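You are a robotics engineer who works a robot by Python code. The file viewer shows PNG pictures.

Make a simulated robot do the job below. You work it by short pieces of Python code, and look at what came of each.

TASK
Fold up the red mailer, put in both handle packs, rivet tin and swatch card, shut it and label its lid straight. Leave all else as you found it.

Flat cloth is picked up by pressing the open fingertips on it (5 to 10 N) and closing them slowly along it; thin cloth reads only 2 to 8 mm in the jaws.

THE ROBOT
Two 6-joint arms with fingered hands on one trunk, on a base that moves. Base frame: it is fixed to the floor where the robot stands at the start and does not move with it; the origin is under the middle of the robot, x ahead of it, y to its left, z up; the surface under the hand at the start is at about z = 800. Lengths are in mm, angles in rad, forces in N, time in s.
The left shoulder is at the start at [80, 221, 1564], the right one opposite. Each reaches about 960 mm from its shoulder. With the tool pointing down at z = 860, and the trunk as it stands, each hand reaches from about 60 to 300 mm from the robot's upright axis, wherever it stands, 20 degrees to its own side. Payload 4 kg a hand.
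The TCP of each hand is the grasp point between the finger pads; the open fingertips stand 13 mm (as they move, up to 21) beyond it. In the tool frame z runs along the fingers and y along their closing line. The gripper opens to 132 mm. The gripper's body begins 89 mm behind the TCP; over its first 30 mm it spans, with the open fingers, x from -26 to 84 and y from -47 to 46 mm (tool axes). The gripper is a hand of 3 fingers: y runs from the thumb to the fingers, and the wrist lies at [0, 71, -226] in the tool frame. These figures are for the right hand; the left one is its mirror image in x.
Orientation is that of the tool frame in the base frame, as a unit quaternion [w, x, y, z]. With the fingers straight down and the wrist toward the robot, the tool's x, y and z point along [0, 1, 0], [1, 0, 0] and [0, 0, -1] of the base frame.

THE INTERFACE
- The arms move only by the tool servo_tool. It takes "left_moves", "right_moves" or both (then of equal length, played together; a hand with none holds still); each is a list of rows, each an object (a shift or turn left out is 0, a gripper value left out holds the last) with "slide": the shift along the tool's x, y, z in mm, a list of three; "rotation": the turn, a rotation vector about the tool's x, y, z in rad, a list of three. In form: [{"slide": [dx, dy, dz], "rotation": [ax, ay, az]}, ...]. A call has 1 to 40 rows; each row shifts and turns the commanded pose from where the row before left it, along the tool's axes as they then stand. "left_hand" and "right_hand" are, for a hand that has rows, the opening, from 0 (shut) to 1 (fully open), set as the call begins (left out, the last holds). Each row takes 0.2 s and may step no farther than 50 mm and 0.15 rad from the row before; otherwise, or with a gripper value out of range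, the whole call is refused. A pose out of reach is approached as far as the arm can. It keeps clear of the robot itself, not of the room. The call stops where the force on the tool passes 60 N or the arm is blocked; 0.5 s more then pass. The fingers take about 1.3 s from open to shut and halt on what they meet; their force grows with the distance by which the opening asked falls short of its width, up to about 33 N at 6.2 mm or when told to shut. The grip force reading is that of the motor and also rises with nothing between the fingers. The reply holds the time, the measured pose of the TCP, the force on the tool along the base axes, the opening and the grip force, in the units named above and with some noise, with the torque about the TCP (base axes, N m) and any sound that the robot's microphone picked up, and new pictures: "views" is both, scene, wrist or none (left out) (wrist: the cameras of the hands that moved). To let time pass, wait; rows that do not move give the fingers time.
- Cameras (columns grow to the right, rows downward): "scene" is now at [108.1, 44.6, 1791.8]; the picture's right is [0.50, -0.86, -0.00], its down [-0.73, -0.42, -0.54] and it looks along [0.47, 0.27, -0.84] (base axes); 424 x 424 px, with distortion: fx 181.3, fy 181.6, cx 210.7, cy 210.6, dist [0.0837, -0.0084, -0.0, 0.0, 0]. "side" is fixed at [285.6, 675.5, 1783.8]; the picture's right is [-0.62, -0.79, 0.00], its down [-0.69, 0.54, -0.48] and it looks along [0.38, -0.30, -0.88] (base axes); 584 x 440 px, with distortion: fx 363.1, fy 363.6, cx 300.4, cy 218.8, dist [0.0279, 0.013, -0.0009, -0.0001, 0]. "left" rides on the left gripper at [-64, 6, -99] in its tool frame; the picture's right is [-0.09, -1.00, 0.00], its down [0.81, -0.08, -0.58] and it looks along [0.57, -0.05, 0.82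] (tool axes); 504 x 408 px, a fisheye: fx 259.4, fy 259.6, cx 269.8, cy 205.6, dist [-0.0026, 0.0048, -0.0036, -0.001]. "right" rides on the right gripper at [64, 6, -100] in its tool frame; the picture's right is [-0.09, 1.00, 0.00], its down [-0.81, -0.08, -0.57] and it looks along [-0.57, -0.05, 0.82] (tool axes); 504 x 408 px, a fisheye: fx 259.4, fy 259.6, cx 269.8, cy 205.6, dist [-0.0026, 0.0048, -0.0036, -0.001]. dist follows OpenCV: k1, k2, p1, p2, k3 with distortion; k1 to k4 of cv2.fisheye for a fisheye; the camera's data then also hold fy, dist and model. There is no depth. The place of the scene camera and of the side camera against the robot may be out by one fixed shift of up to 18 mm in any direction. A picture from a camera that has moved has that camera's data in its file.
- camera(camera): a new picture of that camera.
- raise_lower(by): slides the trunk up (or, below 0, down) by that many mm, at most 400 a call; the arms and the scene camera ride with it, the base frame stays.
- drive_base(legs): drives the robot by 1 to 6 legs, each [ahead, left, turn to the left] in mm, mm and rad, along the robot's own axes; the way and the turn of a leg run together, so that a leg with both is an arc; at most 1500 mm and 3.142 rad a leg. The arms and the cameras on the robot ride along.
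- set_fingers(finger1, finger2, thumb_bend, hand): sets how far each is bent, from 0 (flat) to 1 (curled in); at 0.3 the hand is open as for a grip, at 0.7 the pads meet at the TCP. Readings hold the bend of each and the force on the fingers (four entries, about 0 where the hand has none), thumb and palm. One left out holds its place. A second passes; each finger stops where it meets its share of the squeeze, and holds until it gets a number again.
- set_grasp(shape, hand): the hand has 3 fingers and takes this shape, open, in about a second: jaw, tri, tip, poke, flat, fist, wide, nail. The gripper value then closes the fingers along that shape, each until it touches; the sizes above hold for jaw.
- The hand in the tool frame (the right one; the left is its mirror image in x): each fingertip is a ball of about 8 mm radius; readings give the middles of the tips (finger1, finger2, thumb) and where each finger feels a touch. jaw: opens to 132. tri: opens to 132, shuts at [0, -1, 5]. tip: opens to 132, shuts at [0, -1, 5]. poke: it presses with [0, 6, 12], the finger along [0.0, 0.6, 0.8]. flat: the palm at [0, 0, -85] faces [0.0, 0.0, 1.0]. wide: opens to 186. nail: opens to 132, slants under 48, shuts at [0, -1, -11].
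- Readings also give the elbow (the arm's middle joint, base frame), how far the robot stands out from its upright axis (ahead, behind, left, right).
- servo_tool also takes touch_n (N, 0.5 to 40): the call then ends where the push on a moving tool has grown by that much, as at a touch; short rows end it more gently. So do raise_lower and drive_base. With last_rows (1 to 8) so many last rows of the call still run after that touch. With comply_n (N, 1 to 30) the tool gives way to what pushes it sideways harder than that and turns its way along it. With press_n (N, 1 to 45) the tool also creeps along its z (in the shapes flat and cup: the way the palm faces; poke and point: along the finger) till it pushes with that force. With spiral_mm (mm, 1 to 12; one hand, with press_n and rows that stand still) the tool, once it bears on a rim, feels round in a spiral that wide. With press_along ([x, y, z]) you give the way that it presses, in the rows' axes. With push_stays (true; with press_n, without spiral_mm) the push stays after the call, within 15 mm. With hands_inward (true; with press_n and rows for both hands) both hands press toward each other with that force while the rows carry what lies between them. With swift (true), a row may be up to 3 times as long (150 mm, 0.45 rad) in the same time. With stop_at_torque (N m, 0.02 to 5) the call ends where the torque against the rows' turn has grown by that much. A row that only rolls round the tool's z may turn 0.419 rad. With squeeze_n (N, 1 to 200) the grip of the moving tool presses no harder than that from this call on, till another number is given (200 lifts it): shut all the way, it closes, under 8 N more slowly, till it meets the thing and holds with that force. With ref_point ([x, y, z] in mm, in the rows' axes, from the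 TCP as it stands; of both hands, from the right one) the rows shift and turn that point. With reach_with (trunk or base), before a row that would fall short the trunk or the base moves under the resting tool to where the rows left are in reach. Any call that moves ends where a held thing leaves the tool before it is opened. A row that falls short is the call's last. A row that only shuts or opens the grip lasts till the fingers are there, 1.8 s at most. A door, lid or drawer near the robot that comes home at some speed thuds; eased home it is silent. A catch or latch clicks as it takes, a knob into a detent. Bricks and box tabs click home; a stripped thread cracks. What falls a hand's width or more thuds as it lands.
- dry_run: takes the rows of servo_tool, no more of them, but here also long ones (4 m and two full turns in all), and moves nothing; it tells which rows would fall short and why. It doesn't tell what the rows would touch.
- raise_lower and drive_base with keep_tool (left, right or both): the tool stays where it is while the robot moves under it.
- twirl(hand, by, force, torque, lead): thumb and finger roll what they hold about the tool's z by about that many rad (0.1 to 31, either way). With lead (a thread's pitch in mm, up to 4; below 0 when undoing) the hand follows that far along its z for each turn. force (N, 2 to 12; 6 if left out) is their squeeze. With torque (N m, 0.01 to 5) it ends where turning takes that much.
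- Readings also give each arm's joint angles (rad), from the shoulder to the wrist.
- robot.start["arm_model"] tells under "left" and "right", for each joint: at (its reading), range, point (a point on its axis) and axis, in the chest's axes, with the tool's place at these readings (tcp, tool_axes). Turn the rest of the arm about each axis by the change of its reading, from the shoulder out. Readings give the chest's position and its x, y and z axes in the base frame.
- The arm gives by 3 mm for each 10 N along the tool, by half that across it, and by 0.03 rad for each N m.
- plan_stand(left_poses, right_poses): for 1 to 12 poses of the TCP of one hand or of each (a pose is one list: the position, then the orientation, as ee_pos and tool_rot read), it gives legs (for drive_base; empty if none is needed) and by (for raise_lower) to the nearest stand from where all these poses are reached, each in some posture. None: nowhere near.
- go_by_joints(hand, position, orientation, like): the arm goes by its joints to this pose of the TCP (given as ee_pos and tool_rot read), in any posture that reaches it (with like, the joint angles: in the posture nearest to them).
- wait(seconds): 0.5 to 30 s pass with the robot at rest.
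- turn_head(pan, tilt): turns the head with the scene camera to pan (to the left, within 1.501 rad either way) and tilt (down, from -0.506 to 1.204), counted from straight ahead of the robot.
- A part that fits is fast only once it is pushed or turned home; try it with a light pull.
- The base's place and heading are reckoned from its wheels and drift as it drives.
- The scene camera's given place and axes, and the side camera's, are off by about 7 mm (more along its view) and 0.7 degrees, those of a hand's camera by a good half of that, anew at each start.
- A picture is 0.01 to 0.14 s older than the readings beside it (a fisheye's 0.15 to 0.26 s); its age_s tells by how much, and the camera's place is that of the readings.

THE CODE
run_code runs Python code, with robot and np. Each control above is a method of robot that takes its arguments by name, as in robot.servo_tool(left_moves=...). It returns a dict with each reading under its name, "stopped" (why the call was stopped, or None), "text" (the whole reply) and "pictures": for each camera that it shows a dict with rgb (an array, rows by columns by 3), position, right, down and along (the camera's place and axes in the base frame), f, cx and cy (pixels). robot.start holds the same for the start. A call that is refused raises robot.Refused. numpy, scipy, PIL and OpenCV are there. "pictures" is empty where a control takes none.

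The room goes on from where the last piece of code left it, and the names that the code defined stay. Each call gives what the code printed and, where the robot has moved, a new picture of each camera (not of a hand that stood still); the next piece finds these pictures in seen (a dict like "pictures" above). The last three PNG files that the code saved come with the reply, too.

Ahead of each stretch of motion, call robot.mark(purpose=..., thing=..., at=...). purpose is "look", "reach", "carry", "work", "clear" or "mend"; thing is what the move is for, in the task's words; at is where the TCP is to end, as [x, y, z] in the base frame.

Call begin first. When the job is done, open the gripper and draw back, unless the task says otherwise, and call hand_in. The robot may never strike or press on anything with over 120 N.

Request:
begin()

```text
The code runs in /workdir/runs/start0.
time_s: 0.0
left_ee_pos: [483.3, 478.6, 902.9]
left_tool_rot: [0.0, 0.707, 0.707, -0.001]
left_ft_force: [-0.2, 0.4, 0.9]
left_torque: [0.01, -0.03, -0.03]
left_grip_width: 131.8
left_grip_force: 0.1
left_shape: jaw
left_bend: [0.3, 0.3, 0.3]
left_finger forces: [0.0, 0.1, 0.1, 0.0, 0.1, 0.1]
left_fingertips: [[-10.9, 74.3, 5.1], [11.9, 73.5, 4.6], [-0.2, -74.5, 3.5]]
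left_joint angles: [0.499, 0.506, 0.0, 0.808, -0.333, -1.927, -0.517]
left_elbow: [267.6, 320.8, 1254.4]
right_ee_pos: [567.5, -0.7, 967.9]
right_tool_rot: [0.0, 0.707, 0.707, -0.002]
right_ft_force: [0.1, 0.5, 0.1]
right_torque: [0.0, -0.01, -0.01]
right_grip_width: 132.0
right_grip_force: 0.0
right_shape: jaw
right_bend: [0.3, 0.3, 0.3]
right_finger forces: [0.1, 0.0, 0.0, 0.0, 0.0, 0.0]
right_fingertips: [[11.6, 74.0, 4.7], [-11.8, 74.4, 4.7], [0.2, -75.1, 4.1]]
right_joint angles: [-0.375, 0.691, 0.0, 0.682, 0.264, -2.019, 0.41]
right_elbow: [333.5, -124.6, 1298.3]
trunk travel left (down, up): [-817.0, 23.0]
robot x, y, heading: [2.5, 3.9, 0.0]
stands out: [702.0, 290.0, 532.0, 312.0]
chest position: [4.4, 1.9, 1563.8]
chest axes: [[1.0, 0.0, -0.0031], [0.0, 1.0, -0.0013], [0.0031, 0.0013, 1.0]]
head pan, tilt: [0.527, 0.998]
at 0 s; pictures: scene, right, left, side
```

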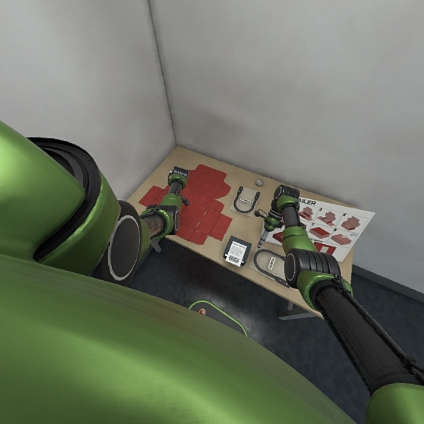

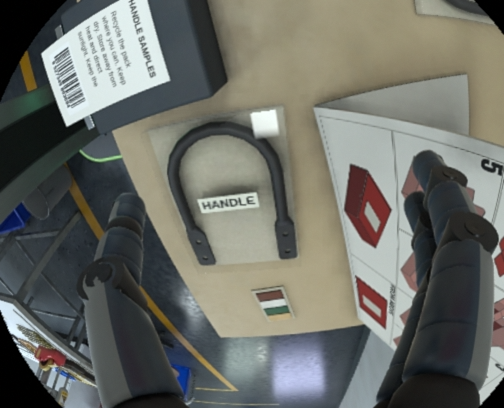

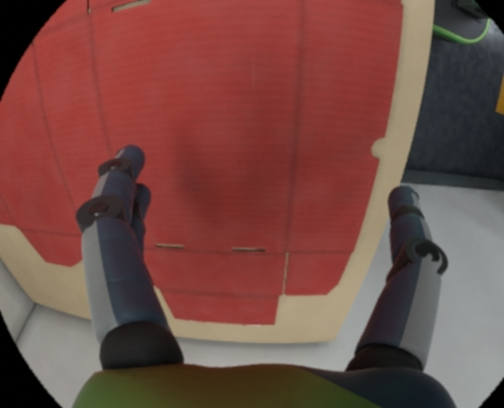

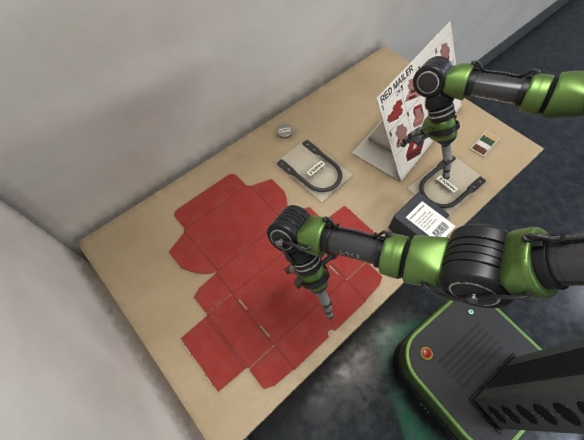

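```python
import cv2, json
from PIL import Image
print(robot.start.keys())
P=robot.start['pictures']
for k,v in P.items():
    print(k,{a:(b if a!='rgb' else b.shape) for a,b in v.items()})
print(robot.start['arm_model'])
def save(img,name,s=1,box=None):
    if box: img=img[box[1]:box[3],box[0]:box[2]]
    im=cv2.resize(img,None,fx=s,fy=s,interpolation=cv2.INTER_CUBIC)
    Image.fromarray(im).save(name)
save(P['side']['rgb'],'side.png',2.5)
save(P['scene']['rgb'],'scene.png',5,(110,130,390,340))
save(P['right']['rgb'],'right.png',2.5)
```

```text
dict_keys(['stopped', 'text', 'time_s', 'left_ee_pos', 'left_tool_rot', 'left_ft_force', 'left_torque', 'left_grip_width', 'left_grip_force', 'left_shape', 'left_bend', 'left_finger forces', 'left_fingertips', 'left_joint angles', 'left_elbow', 'right_ee_pos', 'right_tool_rot', 'right_ft_force', 'right_torque', 'right_grip_width', 'right_grip_force', 'right_shape', 'right_bend', 'right_finger forces', 'right_fingertips', 'right_joint angles', 'right_elbow', 'trunk travel left (down, up)', 'robot x, y, heading', 'stands out', 'chest position', 'chest axes', 'head pan, tilt', 'pictures', 'arm_model'])
scene {'position': array([ 108.1,   44.6, 1791.8]), 'right': array([ 5.035e-01, -8.640e-01, -4.000e-04]), 'down': array([-0.7279, -0.4239, -0.539 ]), 'along': array([ 0.4655,  0.2717, -0.8423]), 'f': 181.3, 'cx': 210.7, 'cy': 210.6, 'fy': 181.6, 'dist': array([ 0.0837, -0.0084, -0.    ,  0.    ,  0.    ]), 'model': 'radial', 'age_s': 0.042, 'rgb': (424, 424, 3)}
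right {'position': array([ 573.3,   63.1, 1066.9]), 'right': array([ 9.958e-01, -9.200e-02, -9.000e-04]), 'down': array([-0.0748, -0.8139,  0.5761]), 'along': array([-0.0537, -0.5736, -0.8174]), 'f': 259.4, 'cx': 269.8, 'cy': 205.6, 'fy': 259.6, 'dist': array([-0.0026,  0.0048, -0.0036, -0.001 ]), 'model': 'fisheye', 'age_s': 0.191, 'rgb': (408, 504, 3)}
left {'position': array([ 490.6,  414.6, 1003. ]), 'right': array([-0.9957, -0.0932,  0.0014]), 'down': array([-0.0755,  0.8157,  0.5736]), 'along': array([-0.0546,  0.571 , -0.8191]), 'f': 259.4, 'cx': 269.8, 'cy': 205.6, 'fy': 259.6, 'dist': array([-0.0026,  0.0048, -0.0036, -0.001 ]), 'model': 'fisheye', 'age_s': 0.171, 'rgb': (408, 504, 3)}
side {'position': array([ 285.6,  675.5, 1783.8]), 'right': array([-0.6159, -0.7878,  0.    ]), 'down': array([-0.69  ,  0.5394, -0.4827]), 'along': array([ 0.3803, -0.2973, -0.8758]), 'f': 363.1, 'cx': 300.4, 'cy': 218.8, 'fy': 363.6, 'dist': array([ 0.0279,  0.013 , -0.0009, -0.0001,  0.    ]), 'model': 'radial', 'age_s': 0.049, 'rgb': (440, 584, 3)}
{'left': {'at': [0.49916, 0.50649, 0.0, 0.80721, -0.33371, -1.92754, -0.51662], 'range': [[-1.8675, 1.8675], [-1.15192, 2.16421], [0.0, 0.0], [0.03491, 2.56563], [-2.86234, 2.86234], [-2.00713, 2.00713], [-3.00197, 3.00197]], 'point': [[74.8, 218.6, 104.3], [75.1, 218.8, 0.7], [123.4, 245.0, -97.5], [265.0, 322.2, -308.1], [349.6, 368.3, -372.3], [547.3, 476.1, -430.7], [502.6, 476.1, -484.5]], 'axis': [[-0.0031, -0.0013, 1.0], [0.4787, -0.878, 0.0003], [0.0, 0.0, 0.0], [0.4787, -0.878, 0.0003], [-0.8499, -0.4633, 0.251], [0.3802, -0.869, -0.3168], [0.6387, -0.001, 0.7694]], 'slides': [False, False, False, False, False, False, False], 'tcp': [477.8, 476.4, -656.6], 'tool_axes': [[-0.0002, 1.0, 0.0015], [1.0, 0.0002, 0.0053], [0.0053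, 0.0015, -1.0]]}, 'right': {'at': [-0.3749, 0.6908, 0.0, 0.68225, 0.26389, -2.02004, 0.4098], 'range': [[-1.8675, 1.8675], [-1.15192, 2.16421], [0.0, 0.0], [0.03491, 2.56563], [-2.86234, 2.86234], [-2.00713, 2.00713], [-3.00197, 3.00197]], 'point': [[74.8, -223.0, 103.7], [75.1, -222.9, 0.1], [142.1, -196.5, -86.4], [325.5, -124.4, -263.9], [418.6, -87.7, -322.2], [630.9, -4.2, -367.2], [586.2, -4.1, -421.0]], 'axis': [[0.0031, 0.0013, -1.0], [0.3661, -0.9306, -0.0001], [0.0, 0.0, 0.0], [0.3661, -0.9306, -0.0001], [0.913, 0.3592, -0.1932], [0.3065, -0.9168, -0.256], [-0.6389, 0.0012, -0.7693]], 'slides': [False, False, False, False, False, False, False], 'tcp': [561.4, -3.8, -593.1], 'tool_axes': [[0.0, 1.0, 0.0016], [1.0, 0.0, 0.0051], [0.0051, 0.0016, -1.0]]}}
at 0 s; pictures: side.png, scene.png, right.png
```

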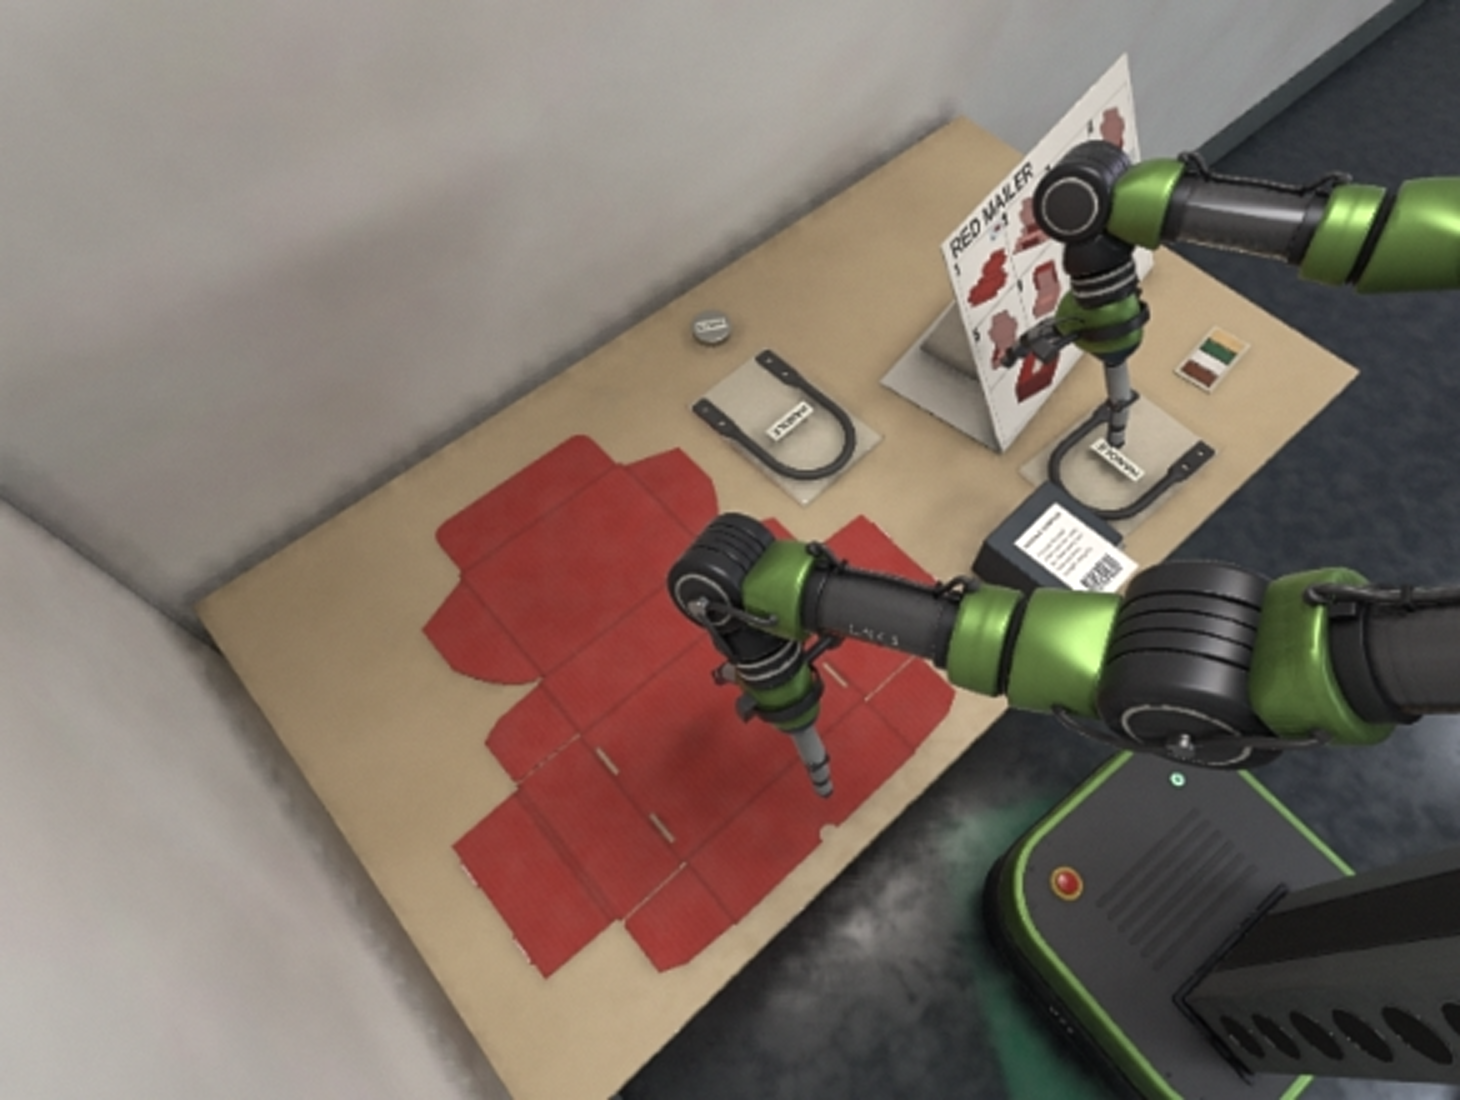

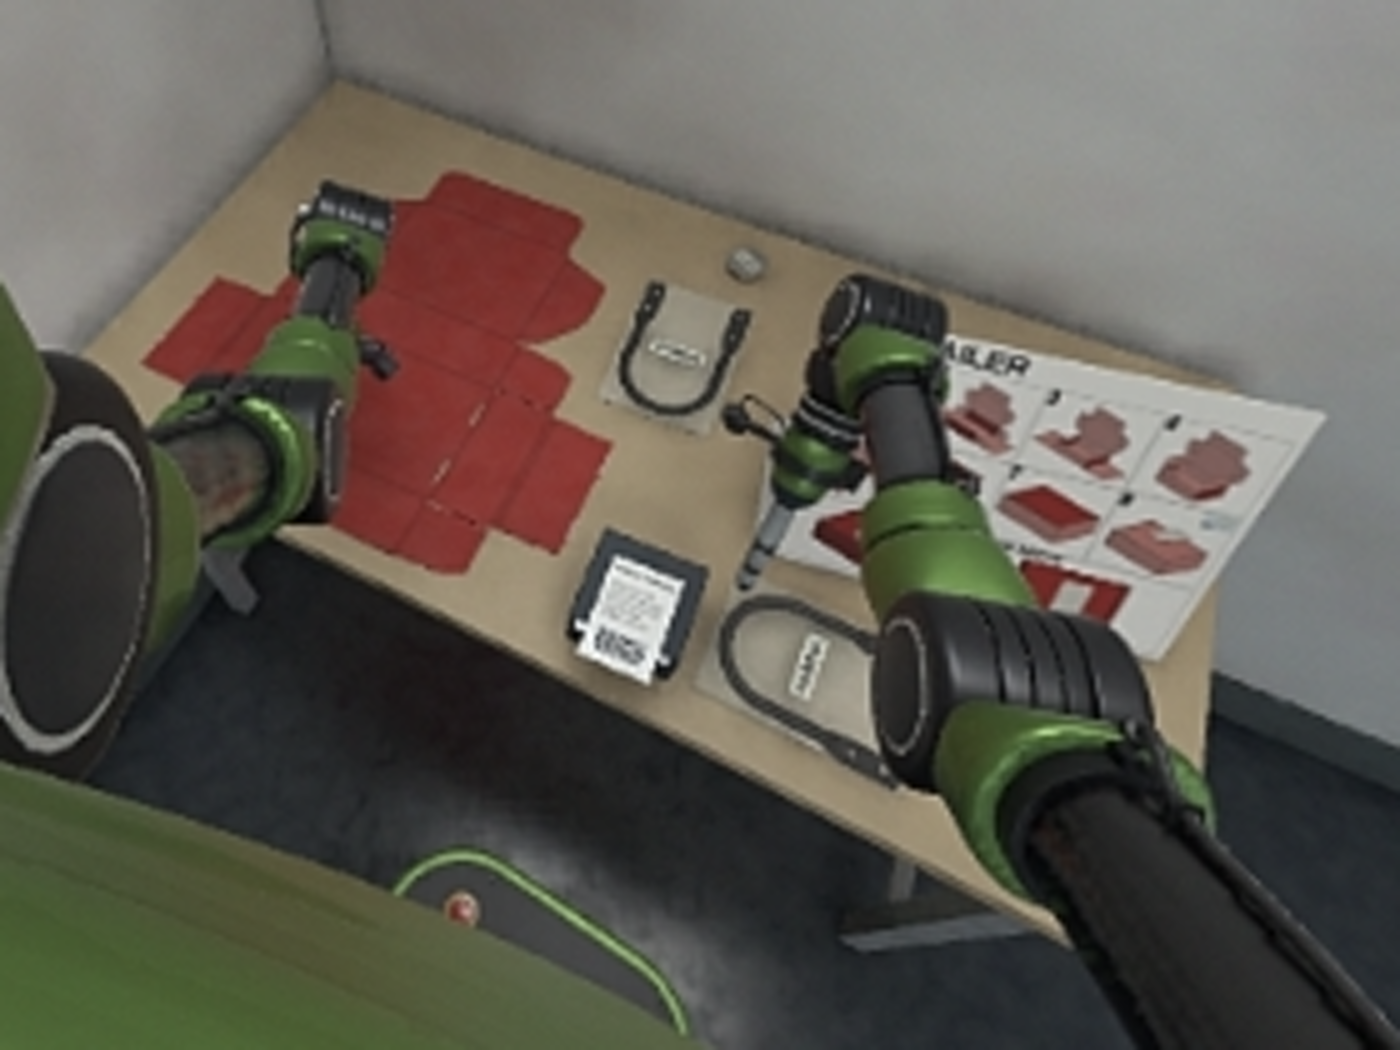

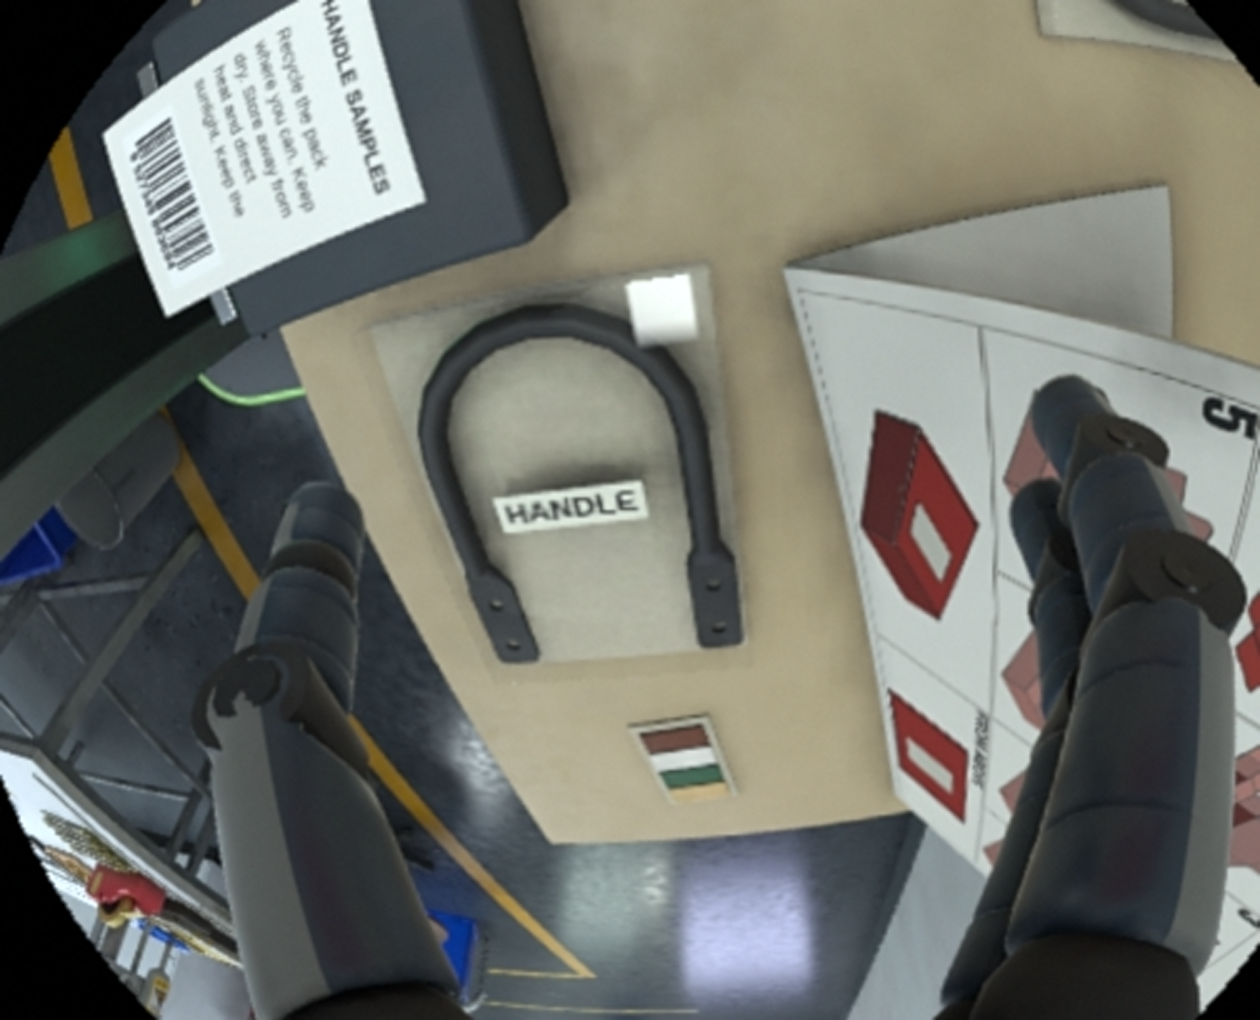

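```python
from scipy.spatial.transform import Rotation as Rot
np.set_printoptions(precision=1,suppress=True,linewidth=160)
def proj(c,X):
    X=np.asarray(X,float); sh=X.shape[:-1]; d=X.reshape(-1,3)-c['position']
    x=d@c['right']; y=d@c['down']; z=d@c['along']
    k=c['dist']
    if c['model']=='fisheye':
        r=np.hypot(x,y)+1e-9; th=np.arctan2(r,z)
        td=th*(1+k[0]*th**2+k[1]*th**4+k[2]*th**6+k[3]*th**8)
        u=td*x/r; v=td*y/r
        bad=th>1.45
    else:
        a=x/z;b=y/z;r2=a*a+b*b
        g=1+k[0]*r2+k[1]*r2**2+k[4]*r2**3
        u=a*g+2*k[2]*a*b+k[3]*(r2+2*a*a); v=b*g+k[2]*(r2+2*b*b)+2*k[3]*a*b
        bad=(z<=0)|(r2>5)
    o=np.stack([u*c['f']+c['cx'],v*c['fy']+c['cy']],-1); o[bad]=-1e4
    return o.reshape(sh+(2,))
def ray(c,uv):
    K=np.array([[c['f'],0,c['cx']],[0,c['fy'],c['cy']],[0,0,1]])
    if c['model']=='fisheye':
        a=(uv[0]-c['cx'])/c['f']; b=(uv[1]-c['cy'])/c['fy']; td=np.hypot(a,b)+1e-12; th=td;k=c['dist']
        for i in range(20): th=td/(1+k[0]*th**2+k[1]*th**4+k[2]*th**6+k[3]*th**8)
        d=np.sin(th)*(a/td*c['right']+b/td*c['down'])+np.cos(th)*c['along']
    else:
        p=cv2.undistortPoints(np.array([[uv]],float),K,np.array(c['dist'],float))[0,0]
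        d=p[0]*c['right']+p[1]*c['down']+c['along']
    return d/np.linalg.norm(d)
def onz(c,uv,z=800):
    d=ray(c,uv); return c['position']+d*(z-c['position'][2])/d[2]
def onplane(c,uv,p0,n):
    d=ray(c,uv); return c['position']+d*((np.array(p0)-c['position'])@np.array(n))/(d@np.array(n))
def tri(obs):
    A=np.zeros((3,3));b=np.zeros(3)
    for c,uv in obs:
        d=ray(c,uv);M=np.eye(3)-np.outer(d,d);A+=M;b+=M@c['position']
    X=np.linalg.solve(A,b)
    return X,[float(np.linalg.norm(np.cross(X-c['position'],ray(c,uv)))) for c,uv in obs]
def ortho(c,x0,x1,y0,y1,z=800,s=1.0,grid=50,name=None):
    # picture up = +x, picture left = +y
    xs=x1-(np.arange(int((x1-x0)*s))+.5)/s; ys=y1-(np.arange(int((y1-y0)*s))+.5)/s
    Y,X=np.meshgrid(ys,xs); uv=proj(c,np.stack([X,Y,np.full_like(X,z)],-1)).astype(np.float32)
    im=cv2.remap(c['rgb'],uv[...,0],uv[...,1],cv2.INTER_CUBIC)
    if grid:
        ov=im.copy()
        for x in range(int(np.ceil(x0/grid)*grid),int(x1)+1,grid):
            r=int((x1-x)*s); cv2.line(ov,(0,r),(im.shape[1],r),(0,255,255),1)
        for y in range(int(np.ceil(y0/grid)*grid),int(y1)+1,grid):
            r=int((y1-y)*s); cv2.line(ov,(r,0),(r,im.shape[0]),(0,255,255),1)
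        im=cv2.addWeighted(im,.8,ov,.2,0)
        for x in range(int(np.ceil(x0/grid)*grid),int(x1)+1,grid):
            cv2.putText(im,str(x),(2,int((x1-x)*s)-2),0,.45,(0,255,255),1)
        for y in range(int(np.ceil(y0/grid)*grid),int(y1)+1,grid):
            cv2.putText(im,str(y),(int((y1-y)*s)+2,12),0,.45,(0,255,255),1)
    if name: Image.fromarray(im).save(name)
    return im
def avg(cam,n=6):
    L=[robot.camera(camera=cam)['pictures'][cam] for i in range(n)]
    c=dict(L[-1]); c['rgb']=np.mean([l['rgb'] for l in L],0).round().astype(np.uint8)
    for k in ('position','right','down','along'): c[k]=np.mean([l[k] for l in L],0)
    return c
S0={k:avg(k) for k in ('side','scene','left','right')}
ortho(S0['side'],280,1080,-400,950,s=1.15,name='o_side.png')
ortho(S0['scene'],280,1080,-400,950,s=1.15,name='o_scene.png')
ortho(S0['left'],280,880,200,950,s=2,name='o_left.png');
```

```text
at 0 s; pictures: o_side.png, o_scene.png, o_left.png
```

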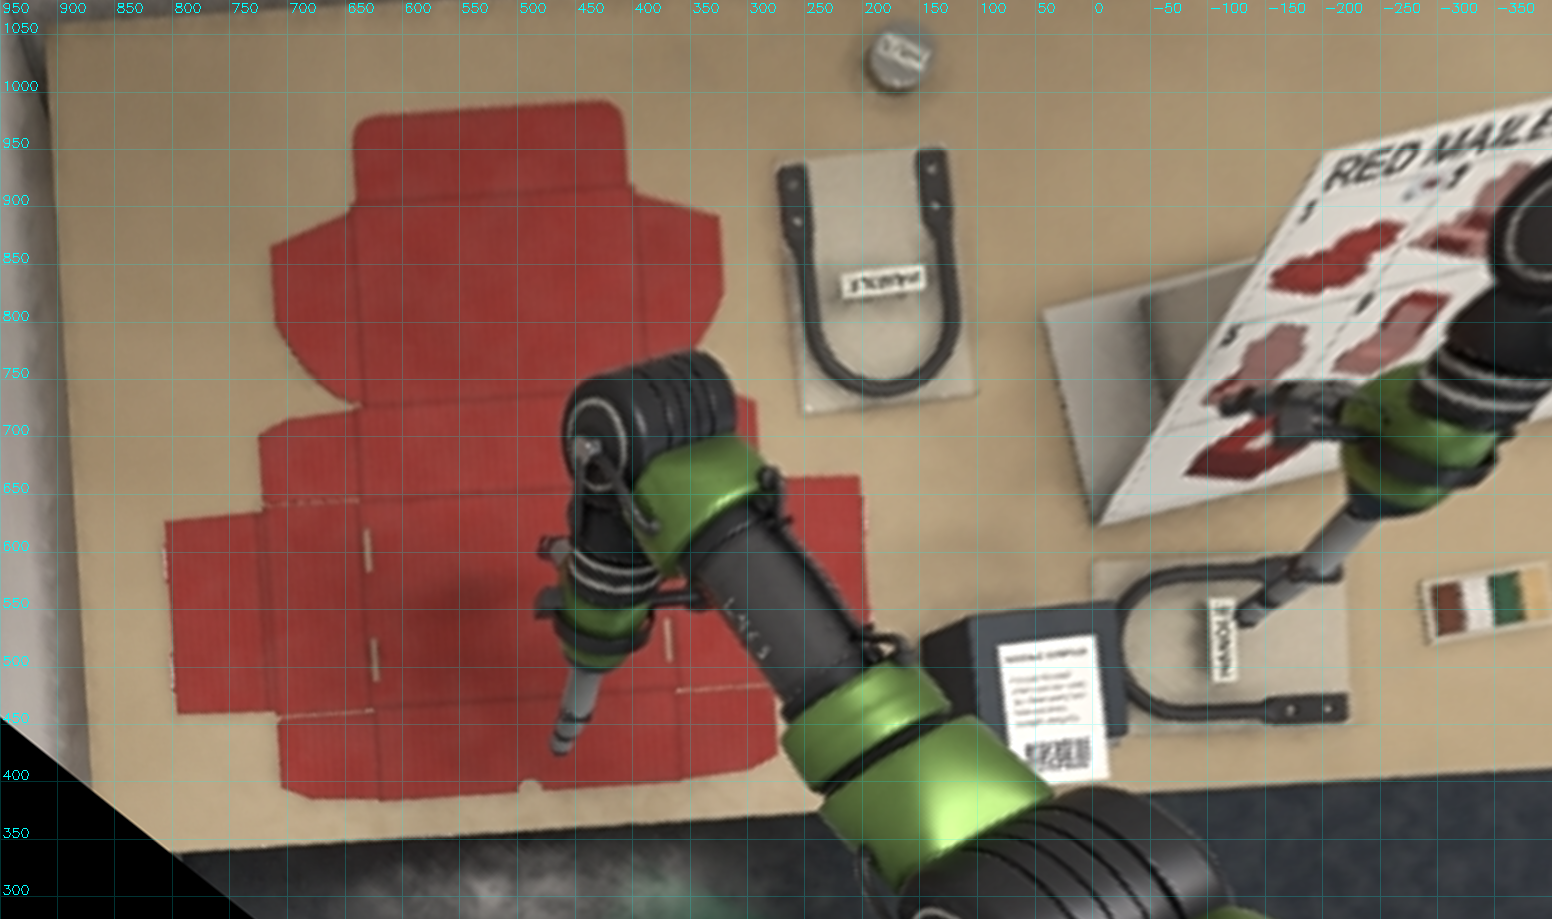

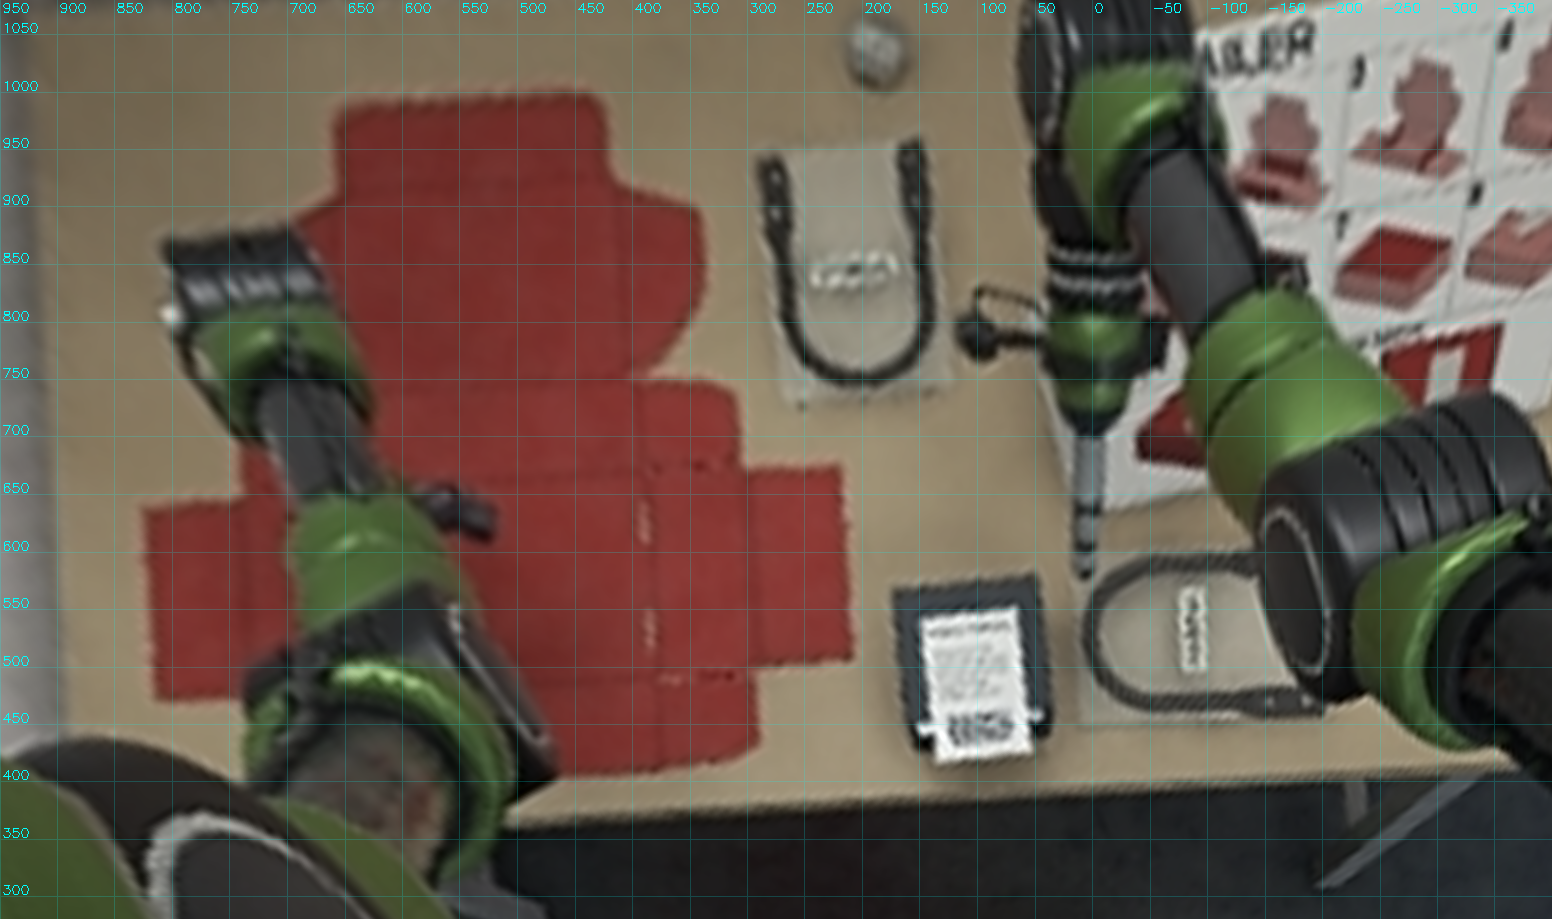

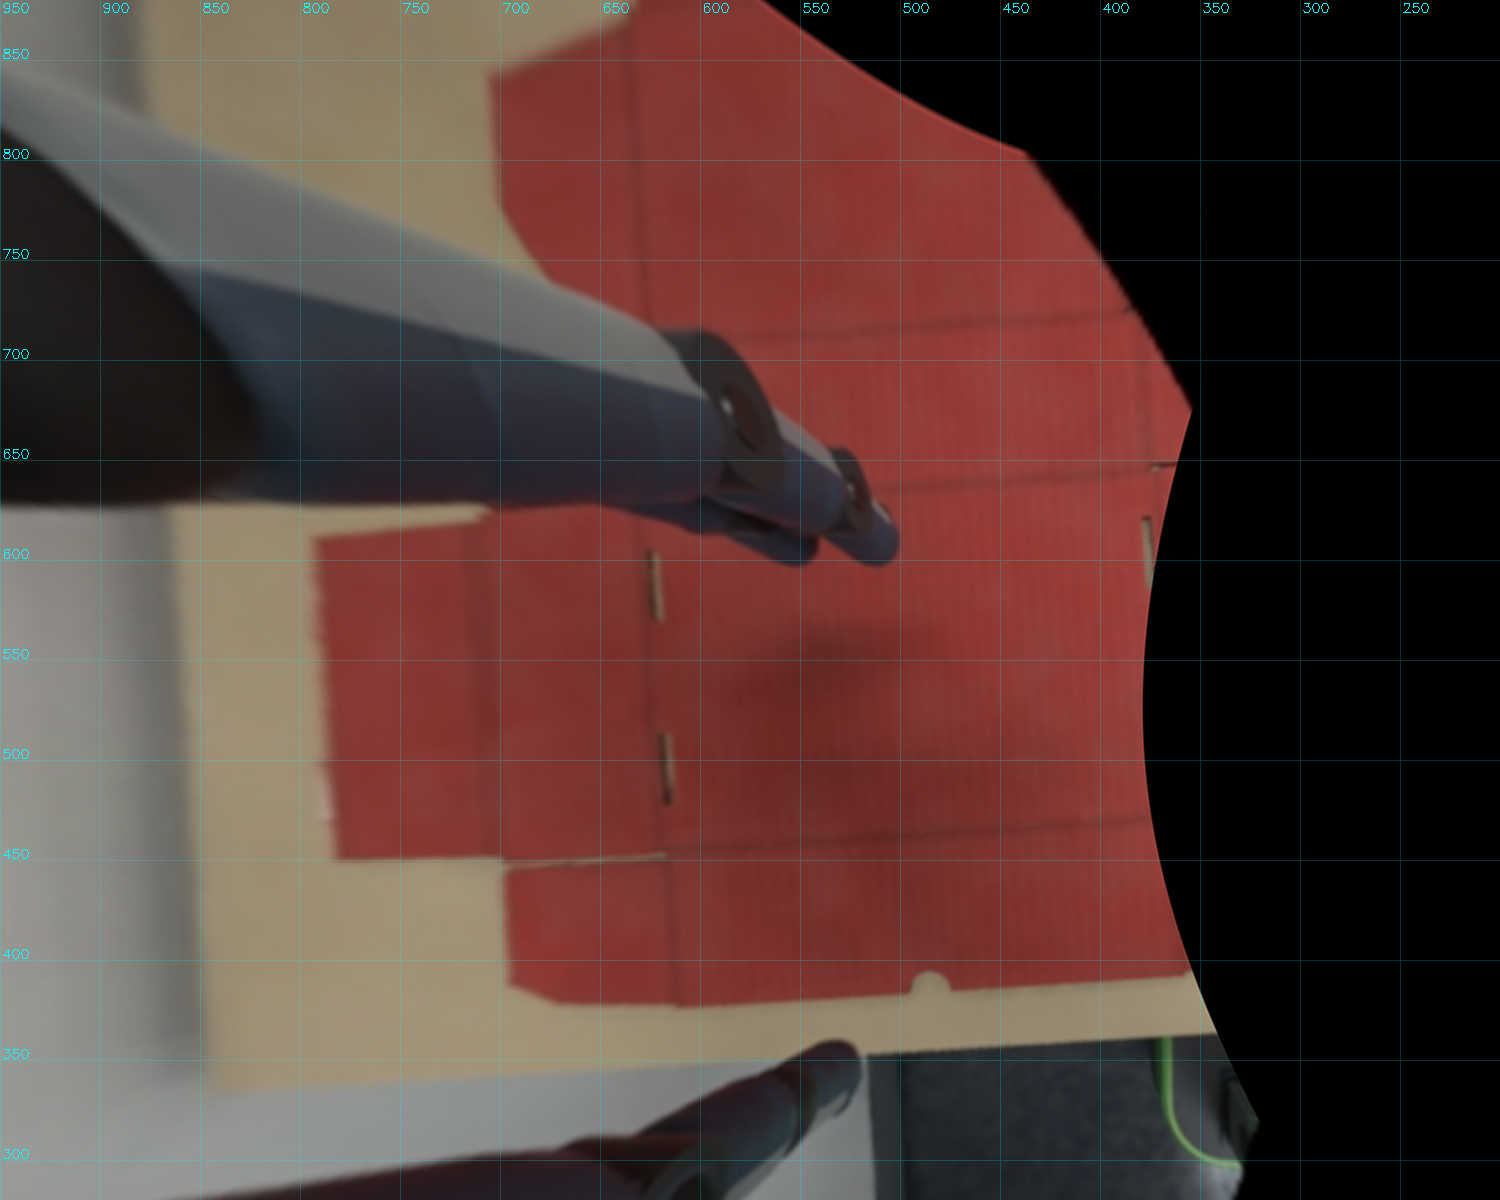

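```python
S0['scene']=avg('scene',16); S0['side']=avg('side',12)
save(S0['scene']['rgb'],'scene.png',12,(255,190,385,275))
save(S0['side']['rgb'],'side.png',7,(340,10,480,190))
save(S0['right']['rgb'],'right.png',4,(300,60,504,400))
```

```text
at 0 s; pictures: scene.png, side.png, right.png
```

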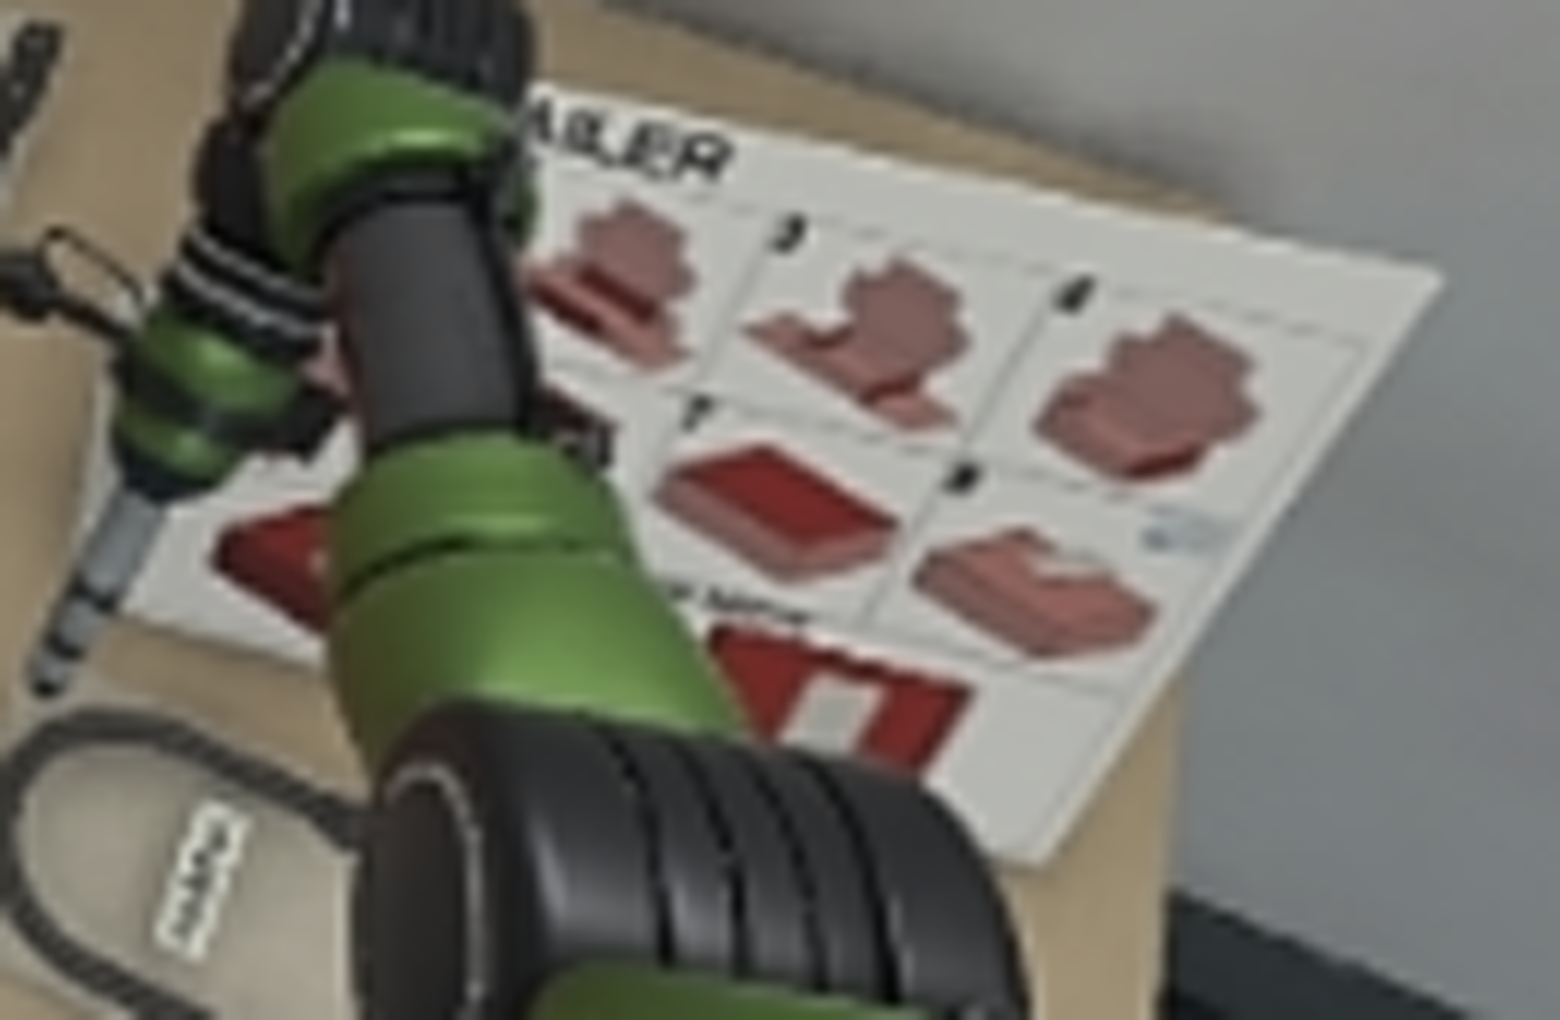

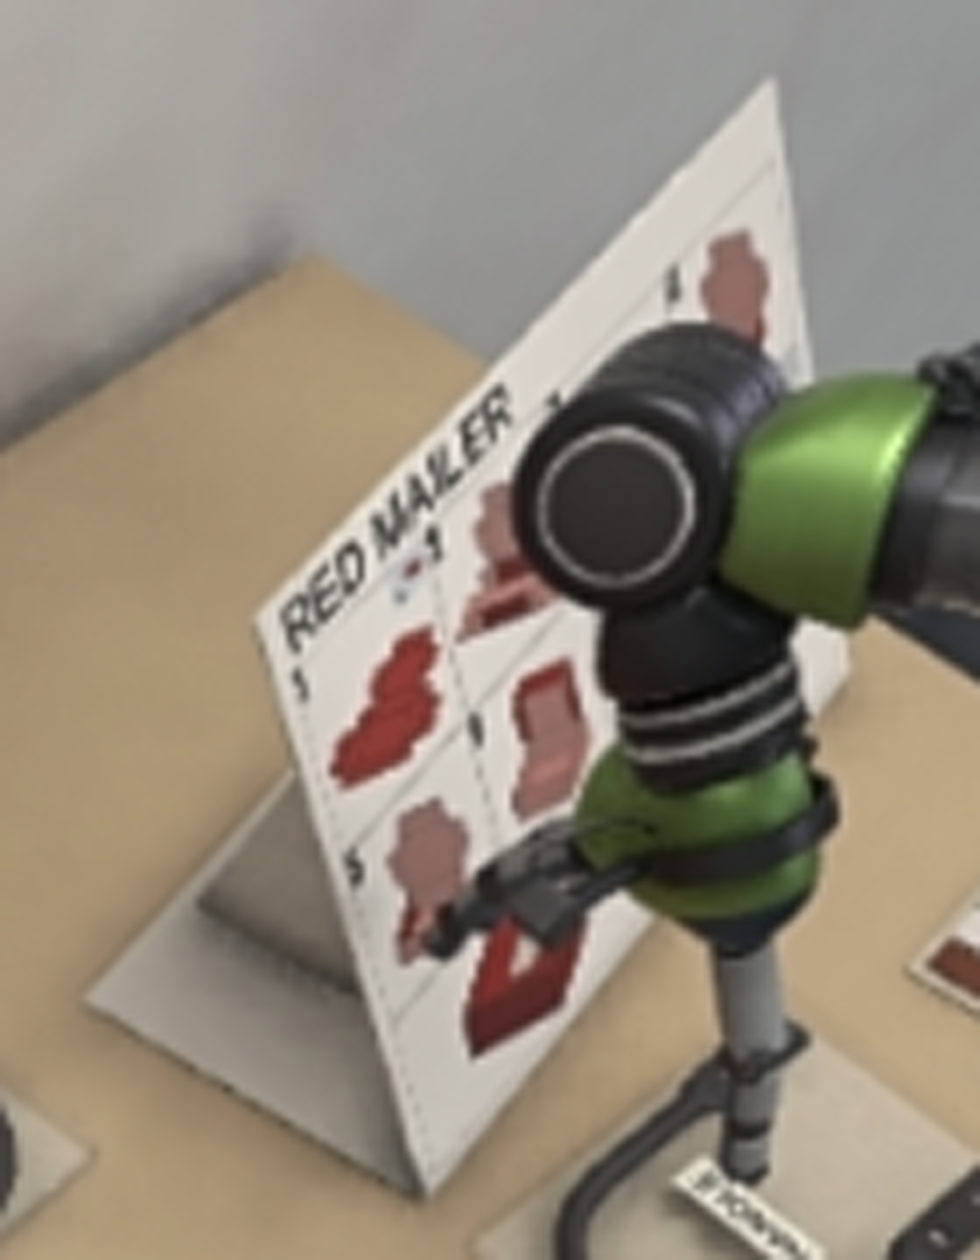

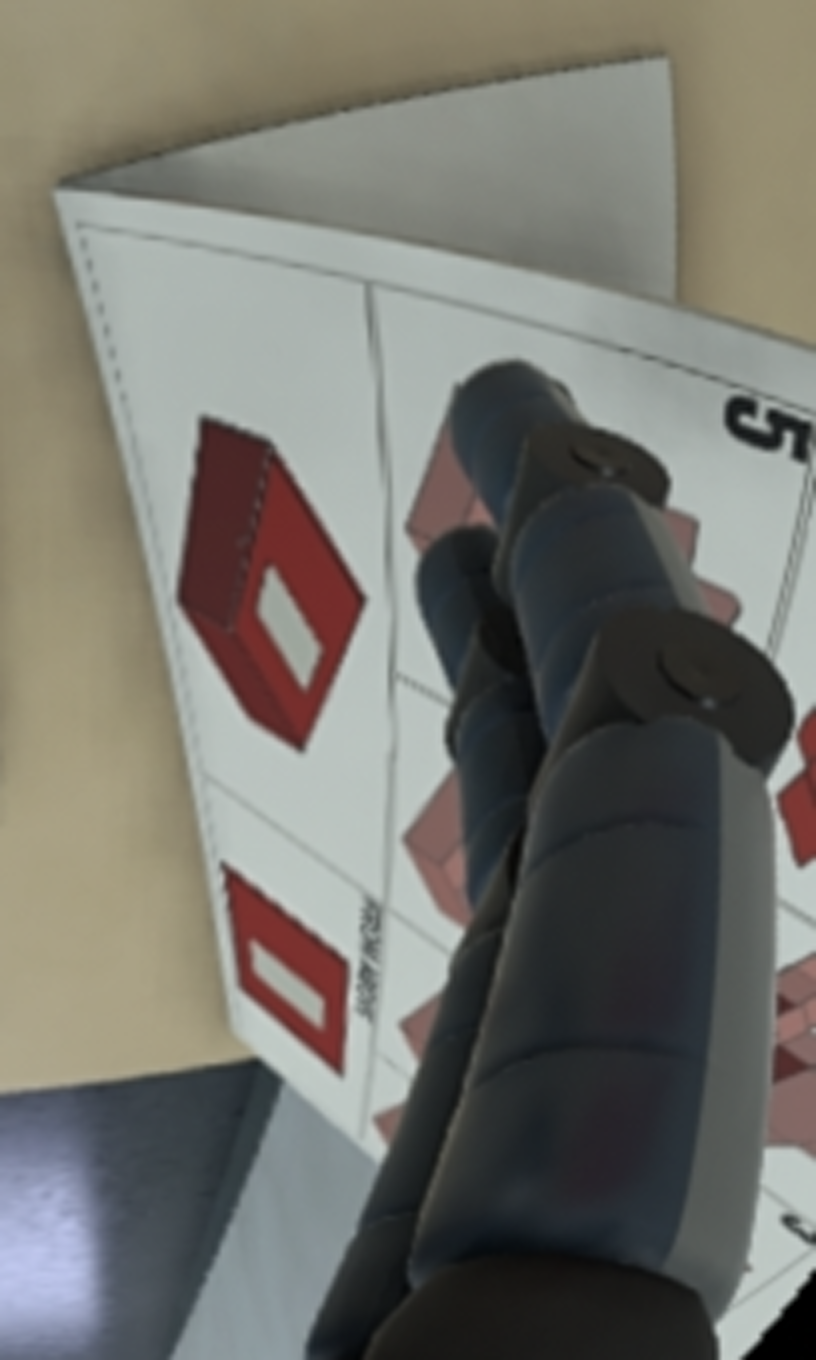

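```python
ortho(S0['right'],350,750,-450,200,z=790,s=2.3,name='o_right.png')
save(S0['left']['rgb'],'left.png',3)
save(S0['side']['rgb'],'side.png',6,(160,160,400,400))
```

```text
at 0 s; pictures: o_right.png, left.png, side.png
```

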